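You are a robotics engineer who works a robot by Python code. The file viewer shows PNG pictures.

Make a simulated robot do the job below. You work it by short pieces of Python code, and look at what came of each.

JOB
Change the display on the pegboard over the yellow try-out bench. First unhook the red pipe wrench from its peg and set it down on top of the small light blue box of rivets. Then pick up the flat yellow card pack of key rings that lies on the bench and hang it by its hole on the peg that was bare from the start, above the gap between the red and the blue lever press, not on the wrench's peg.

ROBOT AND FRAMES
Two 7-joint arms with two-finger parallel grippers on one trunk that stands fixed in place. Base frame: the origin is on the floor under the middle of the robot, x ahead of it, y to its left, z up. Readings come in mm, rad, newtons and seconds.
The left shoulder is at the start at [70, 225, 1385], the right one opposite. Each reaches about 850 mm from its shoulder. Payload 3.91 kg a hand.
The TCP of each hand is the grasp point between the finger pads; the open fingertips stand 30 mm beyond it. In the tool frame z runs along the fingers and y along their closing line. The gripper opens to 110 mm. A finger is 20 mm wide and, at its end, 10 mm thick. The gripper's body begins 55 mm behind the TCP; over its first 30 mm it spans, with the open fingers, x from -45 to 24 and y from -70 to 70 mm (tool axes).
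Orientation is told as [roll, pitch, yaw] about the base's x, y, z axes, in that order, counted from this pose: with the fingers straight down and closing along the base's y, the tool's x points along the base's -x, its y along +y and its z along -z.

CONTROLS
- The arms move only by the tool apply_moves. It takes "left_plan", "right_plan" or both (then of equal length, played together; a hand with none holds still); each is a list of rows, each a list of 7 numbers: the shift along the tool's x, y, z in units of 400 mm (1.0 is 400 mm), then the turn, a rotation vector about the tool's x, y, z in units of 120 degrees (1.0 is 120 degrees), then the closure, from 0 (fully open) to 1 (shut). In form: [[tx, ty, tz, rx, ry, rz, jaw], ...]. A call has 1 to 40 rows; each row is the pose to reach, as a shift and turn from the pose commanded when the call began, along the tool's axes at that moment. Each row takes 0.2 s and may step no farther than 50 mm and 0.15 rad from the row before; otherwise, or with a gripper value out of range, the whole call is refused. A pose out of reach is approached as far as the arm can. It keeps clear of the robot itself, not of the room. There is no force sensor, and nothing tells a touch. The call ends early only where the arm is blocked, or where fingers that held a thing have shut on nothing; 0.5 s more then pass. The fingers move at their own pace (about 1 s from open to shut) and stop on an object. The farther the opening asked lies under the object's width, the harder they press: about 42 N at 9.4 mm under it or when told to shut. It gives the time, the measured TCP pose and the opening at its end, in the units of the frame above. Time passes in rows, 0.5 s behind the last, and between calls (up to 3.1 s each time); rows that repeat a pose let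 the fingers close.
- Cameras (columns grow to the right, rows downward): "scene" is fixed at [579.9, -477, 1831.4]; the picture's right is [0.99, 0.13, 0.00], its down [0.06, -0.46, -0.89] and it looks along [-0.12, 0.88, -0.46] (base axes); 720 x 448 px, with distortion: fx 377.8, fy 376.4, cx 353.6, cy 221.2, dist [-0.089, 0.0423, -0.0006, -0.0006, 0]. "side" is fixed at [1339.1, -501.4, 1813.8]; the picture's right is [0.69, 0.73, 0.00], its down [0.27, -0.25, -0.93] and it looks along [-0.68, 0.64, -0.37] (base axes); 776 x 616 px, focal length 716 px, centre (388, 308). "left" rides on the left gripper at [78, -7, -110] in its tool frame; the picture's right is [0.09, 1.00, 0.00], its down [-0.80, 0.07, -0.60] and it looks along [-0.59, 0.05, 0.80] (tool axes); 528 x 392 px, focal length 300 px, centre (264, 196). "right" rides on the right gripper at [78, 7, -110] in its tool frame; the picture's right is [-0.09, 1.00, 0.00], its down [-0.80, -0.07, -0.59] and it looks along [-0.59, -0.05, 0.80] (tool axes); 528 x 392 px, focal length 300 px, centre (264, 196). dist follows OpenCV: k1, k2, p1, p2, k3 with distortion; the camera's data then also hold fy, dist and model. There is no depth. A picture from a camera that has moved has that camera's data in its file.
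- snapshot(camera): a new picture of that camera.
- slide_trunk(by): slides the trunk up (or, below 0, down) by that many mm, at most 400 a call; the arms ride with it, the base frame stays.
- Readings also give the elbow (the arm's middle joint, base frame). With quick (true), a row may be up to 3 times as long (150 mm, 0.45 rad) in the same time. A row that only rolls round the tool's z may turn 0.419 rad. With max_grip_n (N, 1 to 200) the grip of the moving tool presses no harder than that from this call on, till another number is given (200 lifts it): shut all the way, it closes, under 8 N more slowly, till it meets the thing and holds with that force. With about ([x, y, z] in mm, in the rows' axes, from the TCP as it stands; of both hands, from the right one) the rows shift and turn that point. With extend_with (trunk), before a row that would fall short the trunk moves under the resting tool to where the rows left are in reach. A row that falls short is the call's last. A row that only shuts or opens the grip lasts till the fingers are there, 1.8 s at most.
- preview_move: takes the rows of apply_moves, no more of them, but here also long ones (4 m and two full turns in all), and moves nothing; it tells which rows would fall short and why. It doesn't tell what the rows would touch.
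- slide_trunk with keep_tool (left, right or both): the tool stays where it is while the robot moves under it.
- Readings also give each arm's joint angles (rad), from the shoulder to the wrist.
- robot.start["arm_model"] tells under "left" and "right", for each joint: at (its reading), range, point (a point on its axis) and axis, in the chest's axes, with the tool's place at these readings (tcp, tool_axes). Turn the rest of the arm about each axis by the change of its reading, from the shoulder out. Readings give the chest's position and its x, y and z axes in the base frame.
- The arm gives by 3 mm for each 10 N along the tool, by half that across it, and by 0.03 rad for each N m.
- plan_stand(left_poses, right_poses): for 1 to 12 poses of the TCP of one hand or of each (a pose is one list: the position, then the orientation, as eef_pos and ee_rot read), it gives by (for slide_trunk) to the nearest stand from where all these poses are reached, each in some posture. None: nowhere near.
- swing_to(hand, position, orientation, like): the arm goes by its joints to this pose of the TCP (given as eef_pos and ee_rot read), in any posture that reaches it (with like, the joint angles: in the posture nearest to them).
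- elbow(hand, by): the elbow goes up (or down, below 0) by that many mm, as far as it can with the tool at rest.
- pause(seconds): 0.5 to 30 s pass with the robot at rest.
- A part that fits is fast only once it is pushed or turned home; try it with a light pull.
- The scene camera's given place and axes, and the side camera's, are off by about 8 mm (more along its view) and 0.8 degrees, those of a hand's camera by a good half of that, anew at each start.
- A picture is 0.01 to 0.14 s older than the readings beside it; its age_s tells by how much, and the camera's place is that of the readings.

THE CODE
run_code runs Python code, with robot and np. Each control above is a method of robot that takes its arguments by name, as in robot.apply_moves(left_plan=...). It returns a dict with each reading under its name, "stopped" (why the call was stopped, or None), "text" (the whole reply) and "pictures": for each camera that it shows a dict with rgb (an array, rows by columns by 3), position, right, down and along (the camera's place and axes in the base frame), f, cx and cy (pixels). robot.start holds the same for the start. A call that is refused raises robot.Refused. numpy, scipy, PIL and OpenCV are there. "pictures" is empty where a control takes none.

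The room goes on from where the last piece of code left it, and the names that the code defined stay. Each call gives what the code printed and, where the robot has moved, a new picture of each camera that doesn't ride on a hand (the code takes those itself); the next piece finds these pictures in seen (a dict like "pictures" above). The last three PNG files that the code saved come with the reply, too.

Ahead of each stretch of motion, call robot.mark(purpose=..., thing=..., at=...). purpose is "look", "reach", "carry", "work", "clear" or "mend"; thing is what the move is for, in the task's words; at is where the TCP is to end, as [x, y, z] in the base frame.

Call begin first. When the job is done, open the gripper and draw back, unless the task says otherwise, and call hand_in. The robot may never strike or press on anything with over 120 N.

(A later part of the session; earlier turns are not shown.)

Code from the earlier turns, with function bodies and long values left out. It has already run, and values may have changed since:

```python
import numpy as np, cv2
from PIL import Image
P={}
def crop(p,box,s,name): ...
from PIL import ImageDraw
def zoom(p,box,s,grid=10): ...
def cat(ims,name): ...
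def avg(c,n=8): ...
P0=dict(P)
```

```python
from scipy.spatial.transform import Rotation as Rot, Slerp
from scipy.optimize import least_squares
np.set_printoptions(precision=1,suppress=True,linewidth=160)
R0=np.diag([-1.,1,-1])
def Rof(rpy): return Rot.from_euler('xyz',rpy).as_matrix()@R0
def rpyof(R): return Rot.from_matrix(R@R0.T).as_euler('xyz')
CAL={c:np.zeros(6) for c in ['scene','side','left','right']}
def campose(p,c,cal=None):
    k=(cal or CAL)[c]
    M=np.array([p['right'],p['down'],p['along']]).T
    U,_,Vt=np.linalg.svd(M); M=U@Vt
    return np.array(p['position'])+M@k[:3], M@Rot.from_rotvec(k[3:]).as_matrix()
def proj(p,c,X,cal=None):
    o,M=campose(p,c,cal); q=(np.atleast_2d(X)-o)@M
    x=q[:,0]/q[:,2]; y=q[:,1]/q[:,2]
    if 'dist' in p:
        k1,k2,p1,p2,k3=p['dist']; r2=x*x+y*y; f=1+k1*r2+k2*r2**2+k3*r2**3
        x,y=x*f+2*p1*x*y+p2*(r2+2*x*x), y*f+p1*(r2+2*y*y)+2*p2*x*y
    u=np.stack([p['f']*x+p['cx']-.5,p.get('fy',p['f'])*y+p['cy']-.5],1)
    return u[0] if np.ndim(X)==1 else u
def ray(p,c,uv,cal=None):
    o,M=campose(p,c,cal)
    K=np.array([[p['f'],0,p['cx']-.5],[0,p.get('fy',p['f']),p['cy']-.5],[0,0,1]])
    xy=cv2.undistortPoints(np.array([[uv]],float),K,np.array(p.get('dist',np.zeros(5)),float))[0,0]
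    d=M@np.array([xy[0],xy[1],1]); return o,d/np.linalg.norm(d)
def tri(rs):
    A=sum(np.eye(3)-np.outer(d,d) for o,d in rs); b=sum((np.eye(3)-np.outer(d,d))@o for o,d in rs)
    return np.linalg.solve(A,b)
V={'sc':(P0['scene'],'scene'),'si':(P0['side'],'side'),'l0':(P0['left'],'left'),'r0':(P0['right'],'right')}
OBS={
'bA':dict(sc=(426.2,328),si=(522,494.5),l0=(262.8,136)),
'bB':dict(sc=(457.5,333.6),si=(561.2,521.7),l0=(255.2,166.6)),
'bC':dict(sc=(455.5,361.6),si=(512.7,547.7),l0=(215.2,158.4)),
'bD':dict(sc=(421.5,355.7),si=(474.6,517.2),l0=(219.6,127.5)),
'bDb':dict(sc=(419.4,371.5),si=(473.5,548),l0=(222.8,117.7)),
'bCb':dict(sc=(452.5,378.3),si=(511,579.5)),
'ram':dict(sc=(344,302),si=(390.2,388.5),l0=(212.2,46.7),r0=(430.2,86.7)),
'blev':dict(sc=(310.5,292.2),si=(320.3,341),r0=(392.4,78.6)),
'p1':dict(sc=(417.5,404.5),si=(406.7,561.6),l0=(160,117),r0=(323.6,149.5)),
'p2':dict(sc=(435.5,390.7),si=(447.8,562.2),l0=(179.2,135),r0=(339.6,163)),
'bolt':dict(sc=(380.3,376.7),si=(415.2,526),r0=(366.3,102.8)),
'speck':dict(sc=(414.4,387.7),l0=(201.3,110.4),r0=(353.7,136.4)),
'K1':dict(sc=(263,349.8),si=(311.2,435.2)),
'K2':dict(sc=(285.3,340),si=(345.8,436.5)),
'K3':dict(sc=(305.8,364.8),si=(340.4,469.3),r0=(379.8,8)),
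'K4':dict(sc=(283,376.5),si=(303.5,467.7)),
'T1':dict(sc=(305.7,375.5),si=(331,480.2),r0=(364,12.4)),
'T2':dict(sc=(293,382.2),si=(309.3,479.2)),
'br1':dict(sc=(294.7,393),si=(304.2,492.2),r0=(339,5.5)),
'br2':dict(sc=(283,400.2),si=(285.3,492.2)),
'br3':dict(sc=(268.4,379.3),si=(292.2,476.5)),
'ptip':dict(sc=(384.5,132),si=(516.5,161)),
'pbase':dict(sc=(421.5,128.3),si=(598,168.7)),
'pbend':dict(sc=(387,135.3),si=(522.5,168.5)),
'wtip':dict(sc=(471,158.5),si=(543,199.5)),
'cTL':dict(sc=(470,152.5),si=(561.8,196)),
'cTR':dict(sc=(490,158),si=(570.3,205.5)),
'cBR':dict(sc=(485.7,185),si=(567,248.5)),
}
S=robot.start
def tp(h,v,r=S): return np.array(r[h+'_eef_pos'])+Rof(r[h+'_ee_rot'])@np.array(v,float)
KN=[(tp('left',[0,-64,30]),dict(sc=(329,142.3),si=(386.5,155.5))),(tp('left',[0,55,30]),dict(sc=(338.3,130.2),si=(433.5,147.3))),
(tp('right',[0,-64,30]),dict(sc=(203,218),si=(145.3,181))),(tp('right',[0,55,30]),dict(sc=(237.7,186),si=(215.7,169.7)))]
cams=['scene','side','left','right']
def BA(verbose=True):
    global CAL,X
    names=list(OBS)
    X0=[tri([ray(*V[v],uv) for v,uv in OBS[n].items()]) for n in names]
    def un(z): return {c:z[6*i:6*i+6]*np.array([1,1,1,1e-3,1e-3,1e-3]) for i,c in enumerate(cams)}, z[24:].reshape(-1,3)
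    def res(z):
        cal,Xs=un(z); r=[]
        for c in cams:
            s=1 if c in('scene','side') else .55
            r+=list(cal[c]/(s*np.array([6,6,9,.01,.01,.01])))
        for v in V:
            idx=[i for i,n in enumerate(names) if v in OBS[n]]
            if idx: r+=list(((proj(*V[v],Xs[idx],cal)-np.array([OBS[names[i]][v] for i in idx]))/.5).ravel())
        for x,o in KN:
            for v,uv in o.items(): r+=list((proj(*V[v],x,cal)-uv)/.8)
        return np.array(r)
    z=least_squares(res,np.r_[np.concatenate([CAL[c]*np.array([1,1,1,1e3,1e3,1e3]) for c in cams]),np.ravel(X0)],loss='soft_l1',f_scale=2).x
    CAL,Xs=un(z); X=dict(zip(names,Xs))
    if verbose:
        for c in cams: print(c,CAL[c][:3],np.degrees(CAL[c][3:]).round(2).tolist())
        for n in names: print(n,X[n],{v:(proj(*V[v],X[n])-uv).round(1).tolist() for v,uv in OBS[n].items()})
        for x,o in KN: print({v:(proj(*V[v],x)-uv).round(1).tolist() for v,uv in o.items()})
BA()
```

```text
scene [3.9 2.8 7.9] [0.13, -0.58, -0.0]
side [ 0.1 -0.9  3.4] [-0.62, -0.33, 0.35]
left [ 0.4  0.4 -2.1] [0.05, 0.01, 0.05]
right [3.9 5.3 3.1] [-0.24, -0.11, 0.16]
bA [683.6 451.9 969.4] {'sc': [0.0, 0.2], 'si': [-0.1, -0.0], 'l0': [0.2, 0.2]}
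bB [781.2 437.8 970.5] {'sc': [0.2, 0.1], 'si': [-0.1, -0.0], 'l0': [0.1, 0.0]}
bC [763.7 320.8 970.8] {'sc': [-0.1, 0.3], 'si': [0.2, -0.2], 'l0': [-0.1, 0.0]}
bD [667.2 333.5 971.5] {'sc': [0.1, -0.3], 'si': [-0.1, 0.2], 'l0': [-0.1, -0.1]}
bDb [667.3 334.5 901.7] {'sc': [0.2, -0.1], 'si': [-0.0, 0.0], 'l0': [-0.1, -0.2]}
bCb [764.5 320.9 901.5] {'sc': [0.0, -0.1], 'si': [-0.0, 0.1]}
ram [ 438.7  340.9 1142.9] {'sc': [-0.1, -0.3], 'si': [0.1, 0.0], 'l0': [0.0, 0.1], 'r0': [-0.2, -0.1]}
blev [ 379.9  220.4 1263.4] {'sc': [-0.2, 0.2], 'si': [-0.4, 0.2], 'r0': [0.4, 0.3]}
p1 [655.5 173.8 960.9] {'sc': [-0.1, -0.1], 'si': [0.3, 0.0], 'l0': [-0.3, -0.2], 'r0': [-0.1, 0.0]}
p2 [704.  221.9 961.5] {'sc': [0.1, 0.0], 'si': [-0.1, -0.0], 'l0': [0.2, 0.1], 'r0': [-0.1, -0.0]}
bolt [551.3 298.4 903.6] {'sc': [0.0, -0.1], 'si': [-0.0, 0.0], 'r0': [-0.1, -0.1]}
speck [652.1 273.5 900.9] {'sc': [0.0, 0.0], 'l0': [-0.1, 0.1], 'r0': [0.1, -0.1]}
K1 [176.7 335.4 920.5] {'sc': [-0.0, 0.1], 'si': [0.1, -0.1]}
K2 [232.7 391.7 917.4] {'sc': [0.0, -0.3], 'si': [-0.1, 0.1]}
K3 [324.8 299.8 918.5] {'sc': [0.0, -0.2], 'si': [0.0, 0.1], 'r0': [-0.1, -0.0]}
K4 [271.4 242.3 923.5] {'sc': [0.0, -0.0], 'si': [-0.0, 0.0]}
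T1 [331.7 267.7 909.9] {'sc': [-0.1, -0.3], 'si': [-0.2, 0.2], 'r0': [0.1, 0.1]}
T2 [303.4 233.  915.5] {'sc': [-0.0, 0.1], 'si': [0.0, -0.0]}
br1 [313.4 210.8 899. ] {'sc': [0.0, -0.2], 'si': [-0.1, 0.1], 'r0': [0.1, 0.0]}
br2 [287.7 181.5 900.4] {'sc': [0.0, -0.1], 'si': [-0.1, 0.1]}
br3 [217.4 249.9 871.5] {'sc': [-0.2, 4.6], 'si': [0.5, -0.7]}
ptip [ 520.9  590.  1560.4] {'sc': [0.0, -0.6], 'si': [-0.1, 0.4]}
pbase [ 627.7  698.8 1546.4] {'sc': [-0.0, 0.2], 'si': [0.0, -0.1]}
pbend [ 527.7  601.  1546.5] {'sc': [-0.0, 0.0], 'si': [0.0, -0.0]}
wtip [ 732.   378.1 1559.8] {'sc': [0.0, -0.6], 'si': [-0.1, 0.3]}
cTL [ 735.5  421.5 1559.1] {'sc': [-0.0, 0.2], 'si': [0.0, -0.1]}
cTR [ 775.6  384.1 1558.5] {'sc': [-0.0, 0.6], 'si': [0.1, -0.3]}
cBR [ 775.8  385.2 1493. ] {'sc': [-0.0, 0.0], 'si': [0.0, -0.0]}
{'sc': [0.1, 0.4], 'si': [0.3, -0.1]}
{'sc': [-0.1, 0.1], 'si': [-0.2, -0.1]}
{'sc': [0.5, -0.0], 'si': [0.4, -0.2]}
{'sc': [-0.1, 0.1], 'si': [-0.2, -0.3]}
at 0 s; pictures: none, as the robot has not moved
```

```python
del OBS['br3']
OBS['rlev']=dict(sc=(247.8,228),si=(340.5,267))
BA(False)
d=X['wtip']-X['ptip']; print('tips line',np.degrees(np.arctan2(d[1],d[0])))
d=X['pbase']-X['pbend']; print('peg',np.degrees(np.arctan2(d[1],d[0])))
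d=X['p2']-X['p1']; print('pad',np.degrees(np.arctan2(d[1],d[0])))
def onz(v,uv,z):
    o,d=ray(*V[v],uv); return o+d*(z-o[2])/d[2]
e=[onz('si',(308.5,359.5),900),onz('si',(230,615),900),onz('si',(528,360.5),900)]
print(e, np.degrees(np.arctan2(*(e[1]-e[0])[1::-1])), np.degrees(np.arctan2(*(e[2]-e[0])[1::-1])))
TH=np.radians(44.8)
W=Rot.from_euler('z',TH).as_matrix()
for n in X: print(n,X[n]@W)
print([x@W for x in e])
def onu(v,uv,u):
    o,d=ray(*V[v],uv); o=o@W; d=d@W; return o+d*(u-o[0])/d[0]
def rect(v,axis,val,r1,r2,s=4,grid=10):
    # axis u: image x=-v, y=-z ; axis v: x=u,y=-z ; axis z: x=-v,y=-u
    a=np.arange(0,abs(r1[1]-r1[0]),1/s); b=np.arange(0,abs(r2[1]-r2[0]),1/s)
    A,B=np.meshgrid(r1[0]+np.sign(r1[1]-r1[0])*a,r2[0]+np.sign(r2[1]-r2[0])*b)
    C=np.full_like(A,val)
    Q={'u':np.stack([C,A,B],-1),'v':np.stack([A,C,B],-1),'z':np.stack([B,A,C],-1)}[axis]
    uv=proj(*V[v],Q.reshape(-1,3)@W.T).reshape(A.shape+(2,)).astype(np.float32)
    im=Image.fromarray(cv2.remap(V[v][0]['rgb'],uv[...,0],uv[...,1],cv2.INTER_CUBIC)); d=ImageDraw.Draw(im)
    for x in range(int(min(r1)//grid+1)*grid,int(max(r1)),grid):
        Xp=abs(x-r1[0])*s; d.text((Xp-8,2),str(x),fill=(0,0,255))
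        for y in range(int(min(r2)//grid+1)*grid,int(max(r2)),grid):
            Y=abs(y-r2[0])*s; d.ellipse([Xp-1,Y-1,Xp+1,Y+1],fill=(0,0,255))
    for y in range(int(min(r2)//grid+1)*grid,int(max(r2)),grid): d.text((2,abs(y-r2[0])*s-5),str(y),fill=(0,0,255))
    return im
c=(X['cTL']+X['cTR'])/2@W; print(c)
cat([rect('sc','u',c[0]-10,(c[1]+60,c[1]-60),(1580,1240),3.5),rect('sc','u',c[0],(c[1]+60,c[1]-60),(1580,1240),3.5),rect('si','v',c[1],(c[0]-60,c[0]+60),(1580,1240),3.5)],'a.png')
```

```text
tips line -45.06533166683056
peg 44.28237411137459
pad 44.74025959271459
[array([-175.1,  593.1,  900. ]), array([494.9, -77.4, 900. ]), array([ 265.1, 1040.8,  900. ])] -45.01679633818024 45.48199121599562
bA [ 803.7 -160.7  969.1]
bB [ 863.  -239.5  970.2]
bC [ 768.1 -310.2  970.5]
bD [ 708.6 -233.1  971.2]
bDb [ 709.4 -232.6  901.2]
bCb [ 768.8 -310.6  901. ]
ram [ 551.5  -66.9 1142.7]
blev [ 424.9 -111.  1263.2]
p1 [ 587.7 -338.2  960.5]
p2 [ 656.1 -338.3  961.1]
bolt [ 601.6 -176.3  903.1]
speck [ 655.6 -265.1  900.5]
K1 [361.6 113.9 920.1]
K2 [441.1 114.3 917. ]
K3 [441.8 -15.7 918. ]
K4 [363.3 -18.7 922.9]
T1 [424.  -43.4 909.3]
T2 [379.5 -47.9 914.9]
br1 [370.9 -70.8 898.5]
br2 [332.  -73.3 899.7]
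ptip [ 785.1   50.8 1560.6]
pbase [ 937.4   52.6 1546.6]
pbend [ 797.6   53.8 1546.7]
wtip [ 785.8 -247.8 1560. ]
cTL [ 818.8 -219.6 1559.2]
cTR [ 820.9 -274.3 1558.6]
cBR [ 821.9 -273.6 1493.1]
rlev [ 426.1  259.9 1278.4]
[array([293.6, 544.2, 900. ]), array([ 296.7, -403.6,  900. ]), array([921.5, 551.7, 900. ])]
[ 819.9 -246.9 1558.9]
at 0 s; pictures: a.png
```

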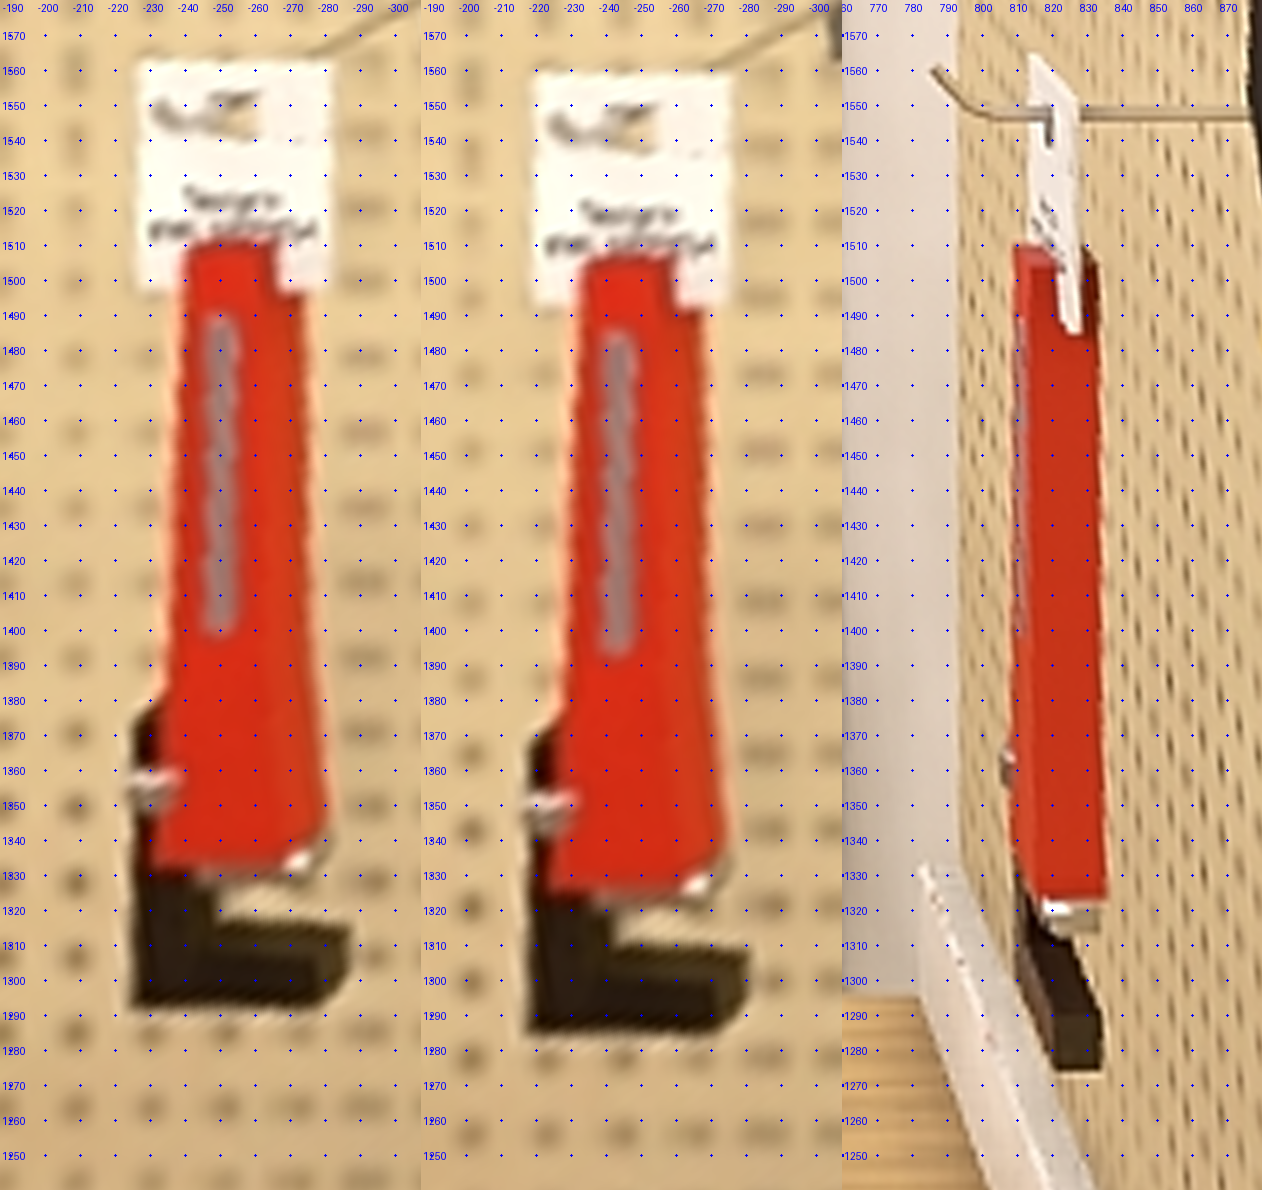

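```python
TH=np.radians(45); W=Rot.from_euler('z',TH).as_matrix()
for n in ['ptip','pbend','pbase','wtip','cTL','cTR','K1','K2','K3','K4']: print(n,X[n]@W)
AM=S['arm_model']['left']; q0=np.array(AM['at']); RNG=np.array(AM['range']); PT=np.array(AM['point']); AX=np.array(AM['axis']); AX/=np.linalg.norm(AX,axis=1)[:,None]
CH0=np.array(S['chest position']); CHR=np.array(S['chest axes']).T
def fk(q,dz=0):
    R=np.eye(3); t=np.zeros(3); pts=[]; axs=[]
    for i in range(7):
        pts.append(R@PT[i]+t); axs.append(R@AX[i])
        Ri=cv2.Rodrigues(AX[i]*(q[i]-q0[i]))[0]
        t=t+R@(PT[i]-Ri@PT[i]); R=R@Ri
    c=CH0+[0,0,dz]
    return CHR@(R@AM['tcp']+t)+c, CHR@R@np.array(AM['tool_axes']).T, np.array(pts)@CHR.T+c, np.array(axs)@CHR.T
print(fk(q0)[0],S['left_eef_pos'])
def ik(p,R,q,dz=0,it=100,null=0):
    q=np.array(q,float)
    for k in range(it):
        a,Ra,pts,axs=fk(q,dz)
        e=np.r_[(p-a)/300,Rot.from_matrix(R@Ra.T).as_rotvec()]
        if np.linalg.norm(e)<1e-3 and (null==0 or k>3): break
        J=np.vstack([np.cross(axs,a-pts).T/300,axs.T])
        Jp=J.T@np.linalg.inv(J@J.T+1e-3*np.eye(6))
        dq=Jp@e
        if null:
            x=(q-RNG.mean(1))/(np.ptp(RNG,axis=1)/2); dq+=(np.eye(7)-Jp@J)@(-null*x**3)*(k<3)
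        dq*=min(1,.3/max(np.abs(dq).max(),1e-9))
        q=np.clip(q+dq,RNG[:,0],RNG[:,1])
    return q,np.linalg.norm(e)
def Rzx(z,x):
    z=np.array(z,float); z/=np.linalg.norm(z); x=np.array(x,float); x-=z*(x@z); x/=np.linalg.norm(x); return np.array([x,np.cross(z,x),z]).T
U,Vv,Z=W.T
rng=np.random.default_rng(0)
def sols(p,R,dz=0,n=40):
    out=[]
    for i in range(n):
        q,e=ik(p,R,rng.uniform(RNG[:,0],RNG[:,1]) if i else q0,dz,60)
        if e<2e-3 and all(np.abs(q-o).max()>.45 for o in out): out.append(q)
    return sorted(out,key=lambda q:q[0])
def show(name,p,R,dz=0):
    print(name,p,dz)
    for q in sols(p,R,dz): print('   ',np.round(q,2).tolist(),'elb(w)',fk(q,dz)[2][3]@W,'marg %.2f'%np.min(np.minimum(q-RNG[:,0],RNG[:,1]-q)))
cs=lambda a:(np.cos(np.radians(a)),np.sin(np.radians(a)))
BOX=np.mean([X[k] for k in ['bA','bB','bC','bD']],0); print(BOX)
for al in (0,15):
    c_,s_=cs(al)
    for sg in (-1,1):
        R=Rzx(U*c_+Z*s_,sg*Z); show(f'wrench al{al} cam{sg}',W@[829,-252,1400]-30*R[:,2],R)
        dirx=np.array([1,0,0.]); R=Rzx(-Z*c_+dirx*s_,sg*dirx); p=BOX+[0,0,2]-30*R[:,2]
        print('stand',robot.plan_stand(left_poses=[list(p)+list(rpyof(R))])['text'])
        show(f'box al{al} cam{sg}',p,R,-100)
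```

```text
ptip [ 785.3   48.1 1560.6]
pbend [ 797.8   51.1 1546.7]
pbase [ 937.5   49.3 1546.6]
wtip [ 784.9 -250.5 1560. ]
cTL [ 818.  -222.4 1559.2]
cTR [ 819.9 -277.2 1558.6]
K1 [362.  112.6 920.1]
K2 [441.5 112.7 917. ]
K3 [441.7 -17.2 918. ]
K4 [363.3 -20.  922.9]
[ 402.   427.5 1618.8] [407.4, 429.5, 1615.9]
[723.8 386.4 970.2]
wrench al0 cam-1 [ 743.2  386.8 1400. ] 0
    [0.95, 0.04, -0.17, 1.22, 0.99, -0.49, -0.38] elb(w) [ 396.   -63.7 1227.3] marg 0.45
    [1.03, -0.36, 0.43, 1.29, 0.7, -0.11, -0.85] elb(w) [ 316.2 -138.1 1254.1] marg 0.04
    [1.21, 0.6, -1.08, 1.24, 0.92, -1.16, 0.46] elb(w) [ 490.6   47.9 1302.8] marg 0.55
    [1.46, 0.78, -1.43, 1.34, 0.35, -1.33, 1.17] elb(w) [ 507.3   88.2 1362.2] marg 0.68
    [1.76, 0.75, -1.71, 1.32, -0.54, -1.3, 2.1] elb(w) [ 505.    83.5 1425.8] marg 0.70
    [2.05, 0.53, -2.18, 1.21, -1.02, -1.04, 2.82] elb(w) [ 477.1   35.8 1497.8] marg 0.18
stand by: None
box al0 cam-1 [ 723.8  386.4 1002.2] -100
wrench al0 cam1 [ 743.2  386.8 1400. ] 0
    [-1.15, 2.55, 1.08, 1.23, -0.96, -1.12, -0.45] elb(w) [ 486.2   47.9 1482.2] marg 0.00
    [0.99, 0.25, -0.48, 1.2, 1.06, -0.72, 3.0] elb(w) [ 435.3  -23.1 1240. ] marg 0.00
    [1.03, -0.38, 0.45, 1.29, 0.69, -0.1, 2.28] elb(w) [ 314.1 -140.  1256. ] marg 0.03
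    [1.08, 0.45, -0.8, 1.2, 1.05, -0.96, -3.0] elb(w) [ 468.6   15.6 1268.2] marg 0.00
    [1.52, 0.79, -1.49, 1.35, 0.16, -1.34, -1.78] elb(w) [ 508.3   92.4 1375.2] marg 0.67
    [1.81, 0.73, -1.77, 1.3, -0.66, -1.28, -0.9] elb(w) [ 502.5   76.9 1437.7] marg 0.73
    [2.13, 0.42, -2.4, 1.2, -1.06, -0.89, -0.12] elb(w) [ 458.7   13.9 1521.3] marg 0.17
stand by: None
box al0 cam1 [ 723.8  386.4 1002.2] -100
wrench al15 cam-1 [ 743.9  387.5 1392.2] 0
    [0.85, 0.09, -0.21, 1.2, 0.9, -0.2, -0.22] elb(w) [ 393.5  -40.8 1202.8] marg 0.50
    [1.04, 0.47, -0.89, 1.13, 1.12, -0.68, 0.25] elb(w) [ 465.7   23.4 1256.3] marg 0.35
    [1.3, 0.63, -1.44, 1.14, 1.09, -1.03, 0.61] elb(w) [ 495.7   50.9 1319.5] marg 0.37
    [1.63, 0.71, -1.94, 1.24, 0.77, -1.3, 1.16] elb(w) [ 506.2   70.  1391.3] marg 0.63
    [1.9, 0.69, -2.18, 1.32, -0.08, -1.39, 2.03] elb(w) [ 498.9   70.9 1451.8] marg 0.38
    [1.98, 0.56, -2.28, 1.25, -0.68, -1.32, 2.65] elb(w) [ 485.2   39.1 1478.8] marg 0.29
stand by: -200.0
box al15 cam-1 [ 716.1  386.4 1001.2] -100
    [1.01, 0.15, 0.2, 0.74, 0.35, -1.49, -0.6] elb(w) [ 427.8  -39.2 1144.1] marg 0.52
    [1.18, 0.38, -0.06, 0.42, -0.94, -1.23, 0.64] elb(w) [ 474.    -0.8 1198.6] marg 0.38
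    [1.23, 0.09, 0.38, 0.42, 0.93, -1.24, -1.2] elb(w) [ 435.6  -68.8 1203.1] marg 0.39
    [1.44, 0.36, -0.51, 0.03, -1.04, -0.85, 0.79] elb(w) [ 477.4  -22.7 1265.6] marg 0.00
    [1.71, 0.38, -2.54, 0.57, -0.76, 0.71, 2.14] elb(w) [ 478.9  -19.1 1308.4] marg 0.03
wrench al15 cam1 [ 743.9  387.5 1392.2] 0
    [0.86, 0.16, -0.3, 1.19, 0.94, -0.26, 2.99] elb(w) [ 405.5  -29.9 1206.7] marg 0.01
    [0.9, -0.33, 0.43, 1.29, 0.45, 0.12, 2.4] elb(w) [ 311.3 -119.4 1220.5] marg 0.07
    [0.97, 0.39, -0.72, 1.14, 1.09, -0.56, -3.0] elb(w) [ 451.6   10.9 1239.1] marg 0.00
    [1.22, 0.6, -1.29, 1.13, 1.12, -0.94, -2.64] elb(w) [ 489.5   44.7 1301.4] marg 0.35
    [1.59, 0.71, -1.89, 1.22, 0.83, -1.28, -2.06] elb(w) [ 506.    67.9 1382.8] marg 0.64
    [1.89, 0.69, -2.18, 1.32, -0.06, -1.39, -1.12] elb(w) [ 499.1   71.2 1451. ] marg 0.38
    [2.06, 0.31, -2.57, 1.15, -1.07, -1.09, 0.08] elb(w) [ 452.3  -18.4 1505.3] marg 0.00
stand by: -200.0
box al15 cam1 [ 716.1  386.4 1001.2] -100
    [0.98, 0.21, 0.22, 0.76, -0.16, -1.5, 3.0] elb(w) [ 434.6  -22.2 1138. ] marg 0.00
    [1.01, 0.26, 0.21, 0.7, -0.47, -1.47, -3.0] elb(w) [ 444.9  -13.6 1147.1] marg 0.00
    [1.26, 0.09, 0.43, 0.37, 0.97, -1.19, 1.89] elb(w) [ 438.   -70.  1212.9] marg 0.34
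    [1.44, 0.36, -0.51, 0.03, -1.04, -0.85, -2.35] elb(w) [ 477.4  -22.8 1265.6] marg 0.00
    [1.7, 0.19, 2.57, 0.54, 0.81, 0.69, 0.49] elb(w) [ 462.4  -49.5 1306.4] marg 0.00
    [1.72, 0.38, -2.57, 0.59, -0.73, 0.71, -0.97] elb(w) [ 479.   -18.4 1311.1] marg 0.00
at 0 s; pictures: scene, side
```

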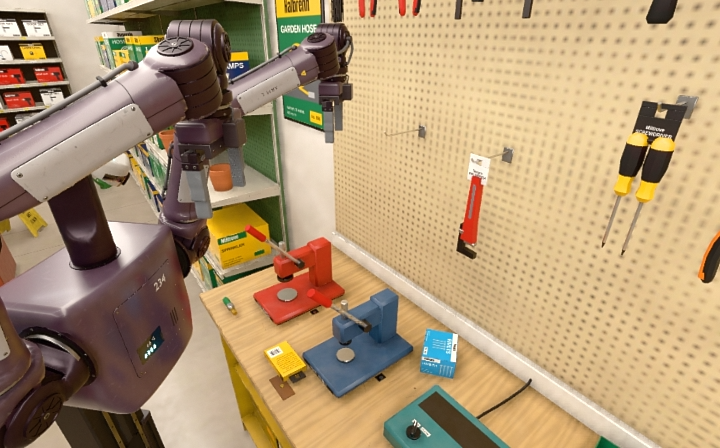

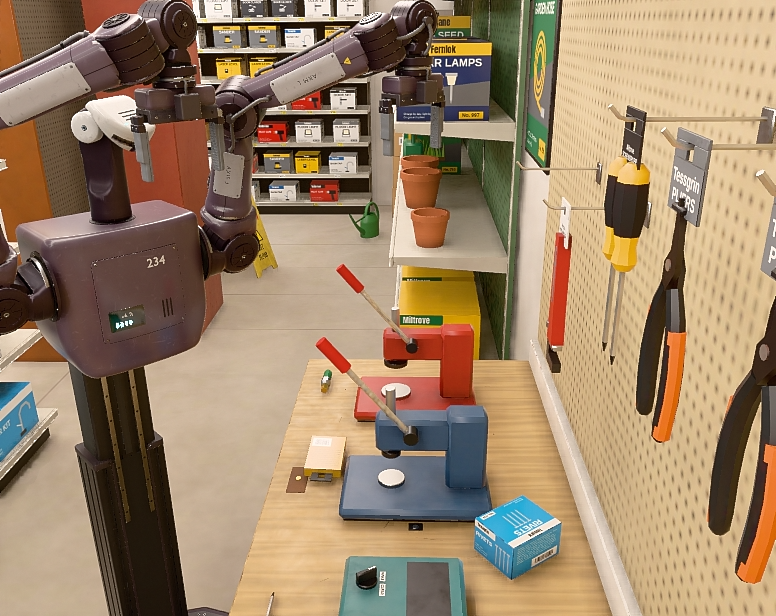

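```python
def overlay(v,pts,box,s,lines=True):
    im=zoom(V[v][0],box,s,50); d=ImageDraw.Draw(im)
    for pl in pts:
        uv=(proj(*V[v],np.array(pl))+.5-box[:2])*s
        if lines: d.line([tuple(x) for x in uv],fill=(0,255,0))
        for x in uv: d.ellipse([x[0]-2,x[1]-2,x[0]+2,x[1]+2],fill=(0,255,0))
    return im
a,Ra,pts,axs=fk(q0)
def circ(v,c,r):
    o=campose(*V[v])[0]; R=Rzx(c-o,[0,0,1]); t=np.linspace(0,2*np.pi,20); return c+r*(np.outer(np.cos(t),R[:,0])+np.outer(np.sin(t),R[:,1]))
overlay('si',[np.vstack([pts,a])]+[circ('si',p,50) for p in pts[[1,3,4,5]]],(0,0,480,400),3).save('a.png')
overlay('sc',[np.vstack([pts,a])]+[circ('sc',p,50) for p in pts[[1,3,4,5]]],(0,0,400,300),3.5).save('b.png')
cat([rect('si','v',-97,(380,780),(1320,880),2,20),rect('sc','z',920,(220,-220),(760,280),2,20)],'c.png')
for n,(a_,b_) in dict(colNR=((397.5,296),(487,416)),colFL=((369.5,297),(447,408)),colNL=((382,305),(448,421)),hub=((367,327.5),(410.3,439)),baseFL=((302,354),(347.5,458)),baseNL=((338,395.5),(339.5,514))).items():
    print(n,tri([ray(*V['sc'],a_),ray(*V['si'],b_)])@W)
```

```text
colNR [ 736.3  -92.2 1093. ]
colFL [ 663.9  -44.6 1087.6]
colNL [ 663.6 -102.8 1093.8]
hub [ 590.9 -123.9 1064.4]
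baseFL [453.5  25.6 918.4]
baseNL [ 454.8 -168.6  921.6]
at 0 s; pictures: a.png, b.png, c.png
```

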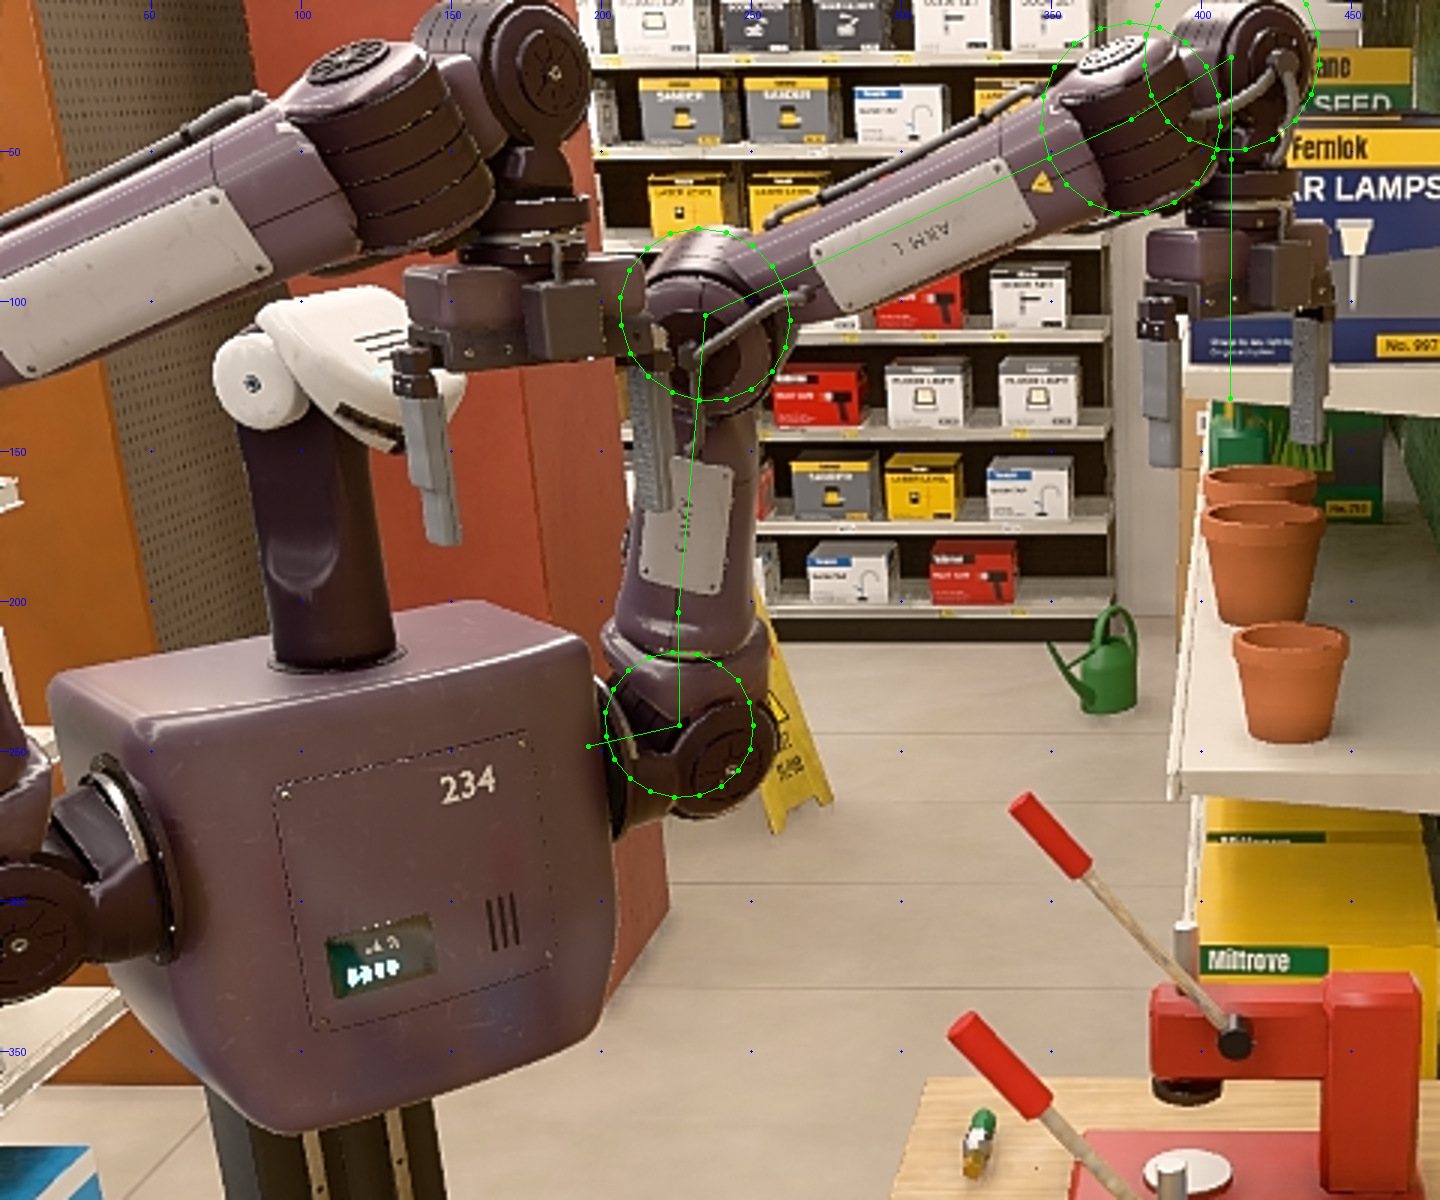

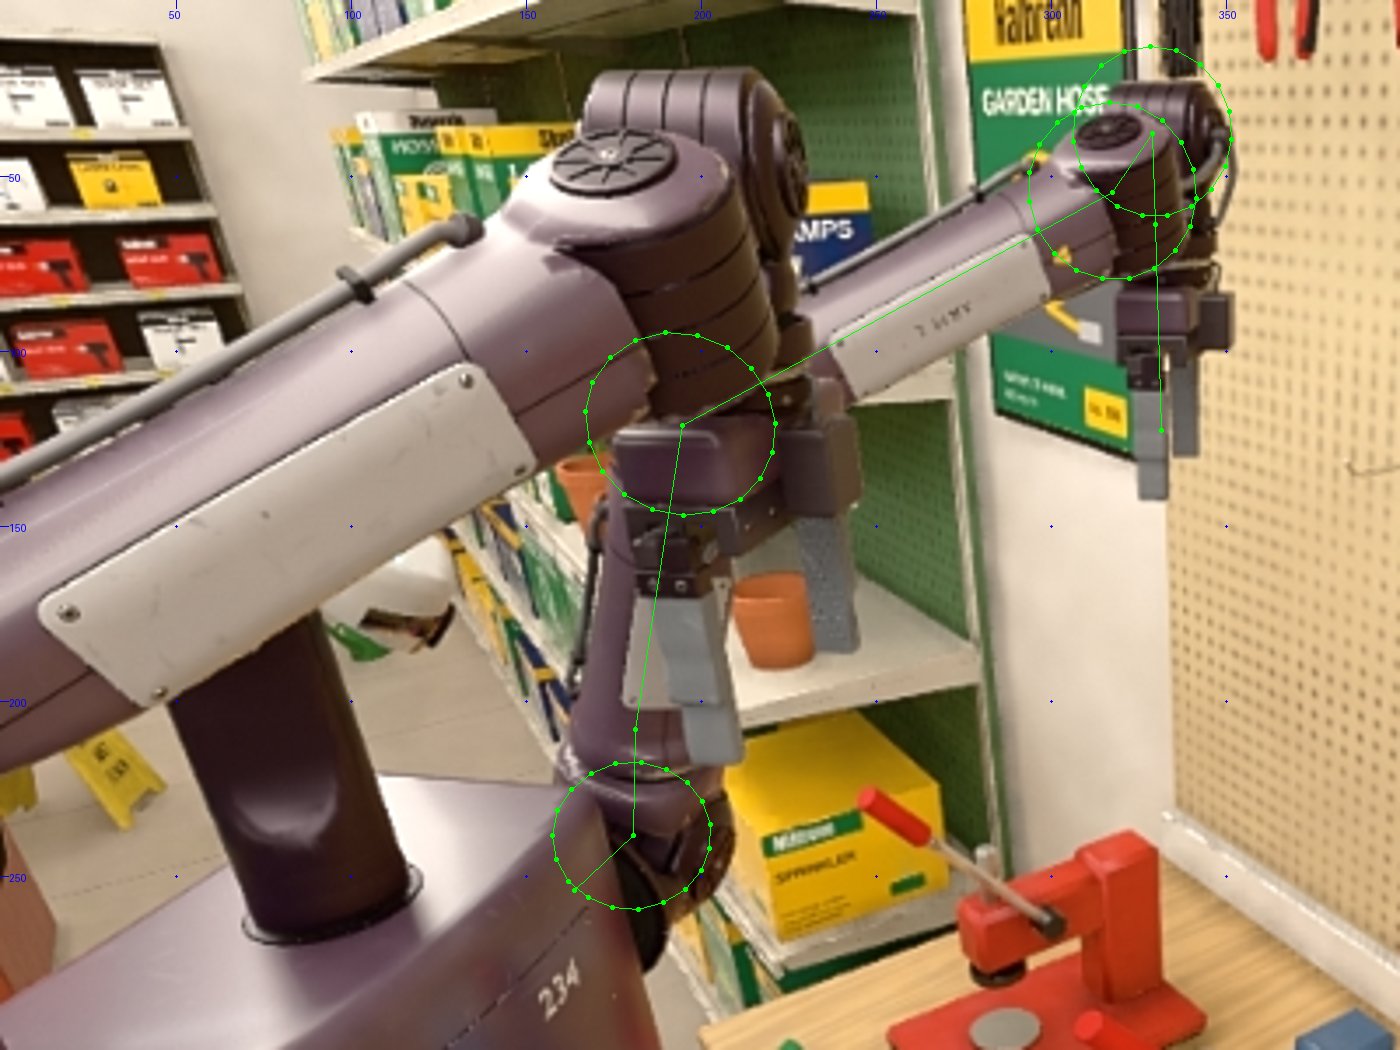

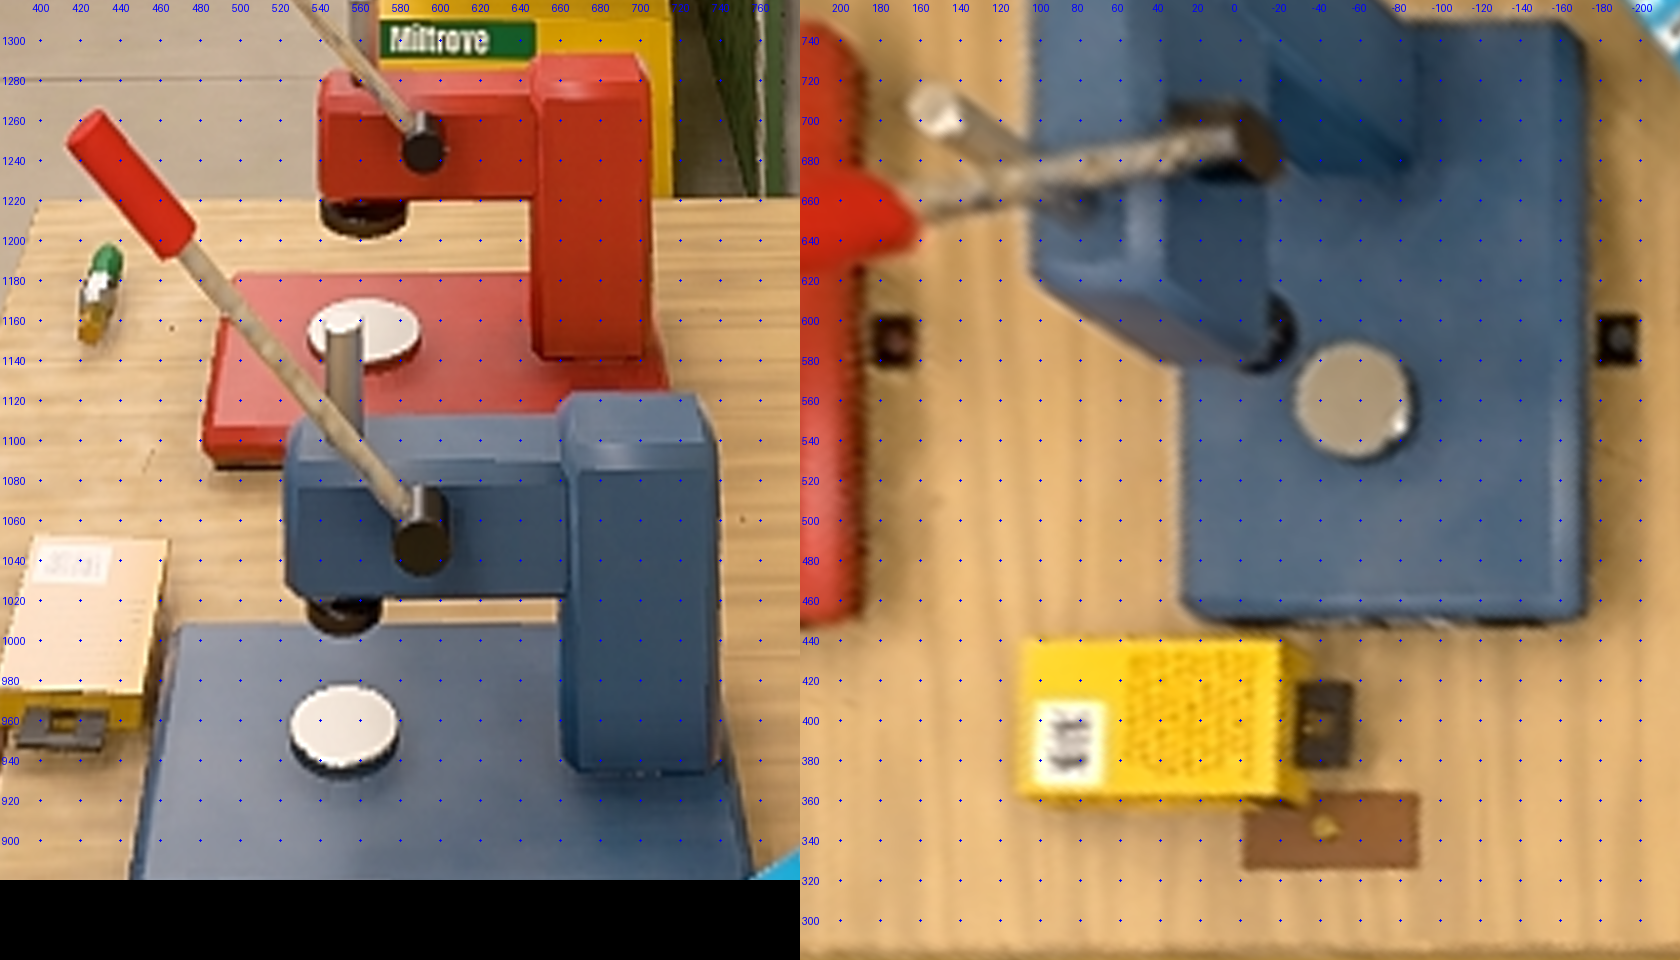

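```python
KS=[np.array([[0,-a[2],a[1]],[a[2],0,-a[0]],[-a[1],a[0],0]]) for a in AX]
def fkb(Q,dz=0):
    n=len(Q); R=np.tile(np.eye(3),(n,1,1)); t=np.zeros((n,3)); pts=[]; axs=[]
    for i in range(7):
        pts.append(R@PT[i]+t); axs.append(R@AX[i]); th=(Q[:,i]-q0[i])[:,None,None]
        Ri=np.eye(3)+np.sin(th)*KS[i]+(1-np.cos(th))*KS[i]@KS[i]
        t=t+np.einsum('nij,nj->ni',R,PT[i]-Ri@PT[i]); R=R@Ri
    c=CH0+[0,0,dz]
    return (R@np.array(AM['tcp'])+t)@CHR.T+c, CHR@R@np.array(AM['tool_axes']).T, np.stack(pts,1)@CHR.T+c, np.stack(axs,1)@CHR.T
def ikb(p,R,Q,dz=0,it=50):
    Q=Q.copy()
    for k in range(it):
        a,Ra,pts,axs=fkb(Q,dz)
        e=np.c_[(p-a)/300,Rot.from_matrix(R@Ra.transpose(0,2,1)).as_rotvec()]
        J=np.concatenate([np.cross(axs,a[:,None]-pts)/300,axs],2).transpose(0,2,1)
        dq=np.einsum('nji,nj->ni',J,np.linalg.solve(J@J.transpose(0,2,1)+1e-3*np.eye(6),e[...,None])[...,0])
        dq*=np.minimum(1,.4/np.maximum(np.abs(dq).max(1),1e-9))[:,None]
        Q=np.clip(Q+dq,RNG[:,0],RNG[:,1])
    return Q,np.linalg.norm(e,axis=1)
CAPS={'blever':((425,-111,1258),(470,-112,1205),14),'brod':((470,-112,1205),(591,-115,1064),8),'bram':((551,-67,1138),(551,-67,1090),10),
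'rlever':((426,260,1273),(470,260,1220),14),'rrod':((470,260,1220),(591,256,1075),8),'rram':((551,304,1150),(551,304,1090),10),
'peg':((785,49,1555),(937,49,1547),8),'wpeg':((785,-250,1555),(937,-250,1547),8)}
BOXES={'barm':((522,-100,1020),(665,-38,1092)),'bcol':((660,-105,900),(740,-35,1102)),'bbase':((452,-170,900),(750,30,925)),
'rarm':((522,271,1020),(665,333,1105)),'rcol':((660,266,900),(740,336,1115)),'rbase':((452,195,900),(750,400,925)),
'teal':((505,-560,900),(680,-325,990)),'wall':((937,-2000,0),(1200,2000,3000)),'bench':((290,-1500,0),(937,550,900))}
def spheres(Q,dz):
    a,R,pts,axs=fkb(Q,dz); C=[];r=[]
    for t in np.linspace(0,1,8): C.append(pts[:,1]*(1-t)+pts[:,3]*t); r.append(50)
    C.append(pts[:,3]); r.append(58)
    for t in np.linspace(0,1,9): C.append(pts[:,3]*(1-t)+pts[:,4]*t); r.append(42)
    C+= [pts[:,4],pts[:,5],pts[:,6]]; r+=[52,48,40]
    for v,rr in [((-10,-45,-80),42),((-10,0,-80),42),((-10,45,-80),42),((78,-7,-110),25),((45,-7,-110),25)]:
        C.append(a+R@np.array(v,float)); r.append(rr)
    return np.stack(C,1)@W,np.array(r)
def dists(C,r):
    D={}
    for n,(a,b,rr) in CAPS.items():
        a=np.array(a,float);b=np.array(b,float); t=np.clip((C-a)@(b-a)/((b-a)@(b-a)),0,1)
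        D[n]=(np.linalg.norm(C-a-t[...,None]*(b-a),axis=-1)-r-rr).min(1)
    for n,(a,b) in BOXES.items():
        D[n]=(np.linalg.norm(C-np.clip(C,a,b),axis=-1)-r).min(1)
    M=np.array(list(D.values())); return M.min(0),np.array(list(D))[M.argmin(0)]
def clear(Q,dz): return dists(*spheres(Q,dz))
def marg(Q): return np.minimum(Q-RNG[:,0],RNG[:,1]-Q).min(-1)
def allsol(p,R,dz,n=150):
    Q,e=ikb(p,R,rng.uniform(RNG[:,0],RNG[:,1],(n,7)),dz); return Q[(e<2e-3)&(Q[:,1]<1.9)]
import time; t0=time.time()
for al in (15,25,35,45):
  for psi in (-8,10,25,40):
    for dz in (60,0,-50):
        c_,s_=cs(al); dirx=np.r_[cs(psi),0]; R=Rzx(-Z*c_+dirx*s_,-dirx); p=BOX-15*dirx+[0,0,10]-25*R[:,2]
        Q=allsol(p,R,dz)
        if len(Q)==0: continue
        c,nm=clear(Q,dz); i=np.argmax(c+100*np.minimum(marg(Q),.15))
        print(al,psi,dz,len(Q),'best %.0f'%c[i],nm[i],Q[i].round(2).tolist(),'worst %.0f'%c.min())
print(time.time()-t0)
```

```text
15 -8 60 48 best 13 bcol [1.07, 0.24, 0.27, 0.16, -0.01, -1.01, -0.49] worst 13
15 -8 0 63 best 13 bcol [0.99, 0.34, 0.06, 0.45, -0.63, -1.16, 0.17] worst -14
15 -8 -50 63 best 13 bcol [1.55, 0.41, -2.22, 0.45, -0.92, 0.55, 1.74] worst -32
15 10 60 50 best 42 blever [1.04, 0.28, -0.07, 0.22, -0.36, -0.97, 0.32] worst 14
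15 10 0 63 best 42 bcol [1.03, 0.37, -0.17, 0.44, -0.76, -1.07, 0.74] worst -28
15 10 -50 79 best 42 bcol [1.15, 0.42, -0.35, 0.41, -1.04, -1.0, 1.03] worst -46
15 25 60 52 best 37 blever [1.06, 0.26, -0.17, 0.19, -0.33, -0.97, 0.63] worst 11
15 25 0 71 best 42 blever [1.07, 0.36, -0.31, 0.4, -0.77, -1.05, 1.08] worst -34
15 25 -50 81 best 42 blever [1.17, 0.4, -0.41, 0.41, -1.02, -1.03, 1.32] worst -52
15 40 0 58 best 29 blever [1.07, 0.31, -0.28, 0.4, -0.63, -1.14, 1.22] worst -32
15 40 -50 60 best 29 bram [1.11, 0.34, -0.26, 0.48, -0.84, -1.23, 1.4] worst -53
25 -8 60 69 best -1 bcol [0.77, 0.25, 0.27, 0.62, -0.36, -1.0, -0.16] worst -11
25 -8 0 67 best -1 bcol [1.43, 0.64, -1.92, 0.74, -0.73, 0.2, 1.7] worst -38
25 -8 -50 81 best -1 bcol [1.01, 0.57, -0.45, 0.7, -1.11, -0.69, 0.92] worst -54
25 10 60 67 best 32 bcol [1.03, 0.5, -0.98, 0.51, -0.8, -0.42, 1.33] worst -33
25 10 0 78 best 32 bcol [1.0, 0.58, -0.76, 0.72, -0.94, -0.61, 1.34] worst -52
25 10 -50 69 best 32 bcol [1.02, 0.6, -0.63, 0.81, -1.07, -0.73, 1.37] worst -40
25 25 60 67 best 33 bcol [1.2, 0.43, -1.55, 0.46, -0.81, -0.21, 1.98] worst -40
25 25 0 68 best 33 bcol [1.46, 0.53, -1.99, 0.75, -0.84, -0.03, 2.35] worst -48
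25 25 -50 79 best 33 bcol [1.7, 0.51, -2.35, 0.92, -0.78, 0.14, 2.59] worst -41
25 40 60 78 best 42 bcol [1.05, 0.35, -0.86, 0.38, -0.69, -0.74, 1.66] worst -37
25 40 0 66 best 42 bcol [1.5, 0.36, -2.26, 0.63, -0.87, 0.11, 2.76] worst -45
25 40 -50 69 best 42 bcol [1.15, 0.49, -0.83, 0.67, -1.08, -0.88, 1.96] worst -40
35 -8 60 76 best -12 bcol [1.41, 0.63, -2.37, 0.83, -0.17, 0.19, 2.07] worst -34
35 -8 0 74 best -12 bcol [1.45, 0.79, -2.03, 0.99, -0.45, 0.09, 1.8] worst -50
35 -8 -50 77 best -12 bcol [1.0, 0.82, -0.91, 1.0, -0.9, -0.3, 1.24] worst -42
35 10 60 77 best 18 bcol [1.18, 0.68, -1.69, 0.86, -0.52, -0.21, 1.88] worst -54
35 10 0 80 best 18 bcol [1.35, 0.78, -1.8, 1.04, -0.61, -0.22, 1.99] worst -41
35 10 -50 76 best 18 bcol [1.59, 0.79, -2.04, 1.15, -0.64, -0.15, 2.15] worst -45
35 25 60 81 best 26 bcol [0.81, 0.56, -0.81, 0.84, -0.51, -0.72, 1.44] worst -45
35 25 0 65 best 26 bcol [1.0, 0.69, -1.08, 0.98, -0.75, -0.67, 1.81] worst -40
35 25 -50 71 best 26 bcol [1.05, 0.73, -1.01, 1.07, -0.9, -0.72, 1.87] worst -50
35 40 60 83 best 41 bcol [1.27, 0.4, -1.91, 0.62, -0.75, -0.32, 2.56] worst -46
35 40 0 80 best 41 bcol [1.1, 0.57, -1.18, 0.85, -0.83, -0.78, 2.12] worst -40
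35 40 -50 76 best 41 bcol [1.58, 0.53, -2.06, 0.95, -0.93, -0.28, 2.74] worst -34
45 -8 60 78 best -19 bcol [0.54, 0.15, 0.5, 0.87, -0.45, -0.72, -0.26] worst -43
45 -8 0 77 best -19 bcol [0.76, 0.84, -0.84, 1.07, -0.56, -0.22, 1.13] worst -48
45 -8 -50 81 best -19 bcol [0.57, 0.66, -0.21, 1.14, -0.79, -0.53, 0.81] worst -46
45 10 60 79 best 2 bcol [1.38, 0.67, -2.29, 1.01, -0.16, -0.26, 2.27] worst -44
45 10 0 82 best 2 bcol [1.42, 0.83, -2.04, 1.19, -0.33, -0.32, 2.09] worst -43
45 10 -50 79 best 2 bcol [1.74, 0.78, -2.4, 1.31, -0.33, -0.26, 2.33] worst -47
45 25 60 84 best 21 bcol [1.36, 0.57, -2.21, 0.97, -0.39, -0.42, 2.51] worst -39
45 25 0 76 best 21 bcol [1.58, 0.61, -2.34, 1.15, -0.48, -0.4, 2.63] worst -48
45 25 -50 75 best 21 bcol [1.34, 0.83, -1.69, 1.24, -0.65, -0.61, 2.22] worst -44
45 40 60 80 best 40 bcol [1.28, 0.44, -2.02, 0.77, -0.63, -0.52, 2.67] worst -39
45 40 0 74 best 40 bcol [1.42, 0.54, -2.01, 0.97, -0.76, -0.56, 2.72] worst -47
45 40 -50 61 best 40 bcol [1.5, 0.61, -1.94, 1.08, -0.87, -0.6, 2.71] worst -40
2.9285337924957275
at 0 s; pictures: none, as the robot has not moved
```

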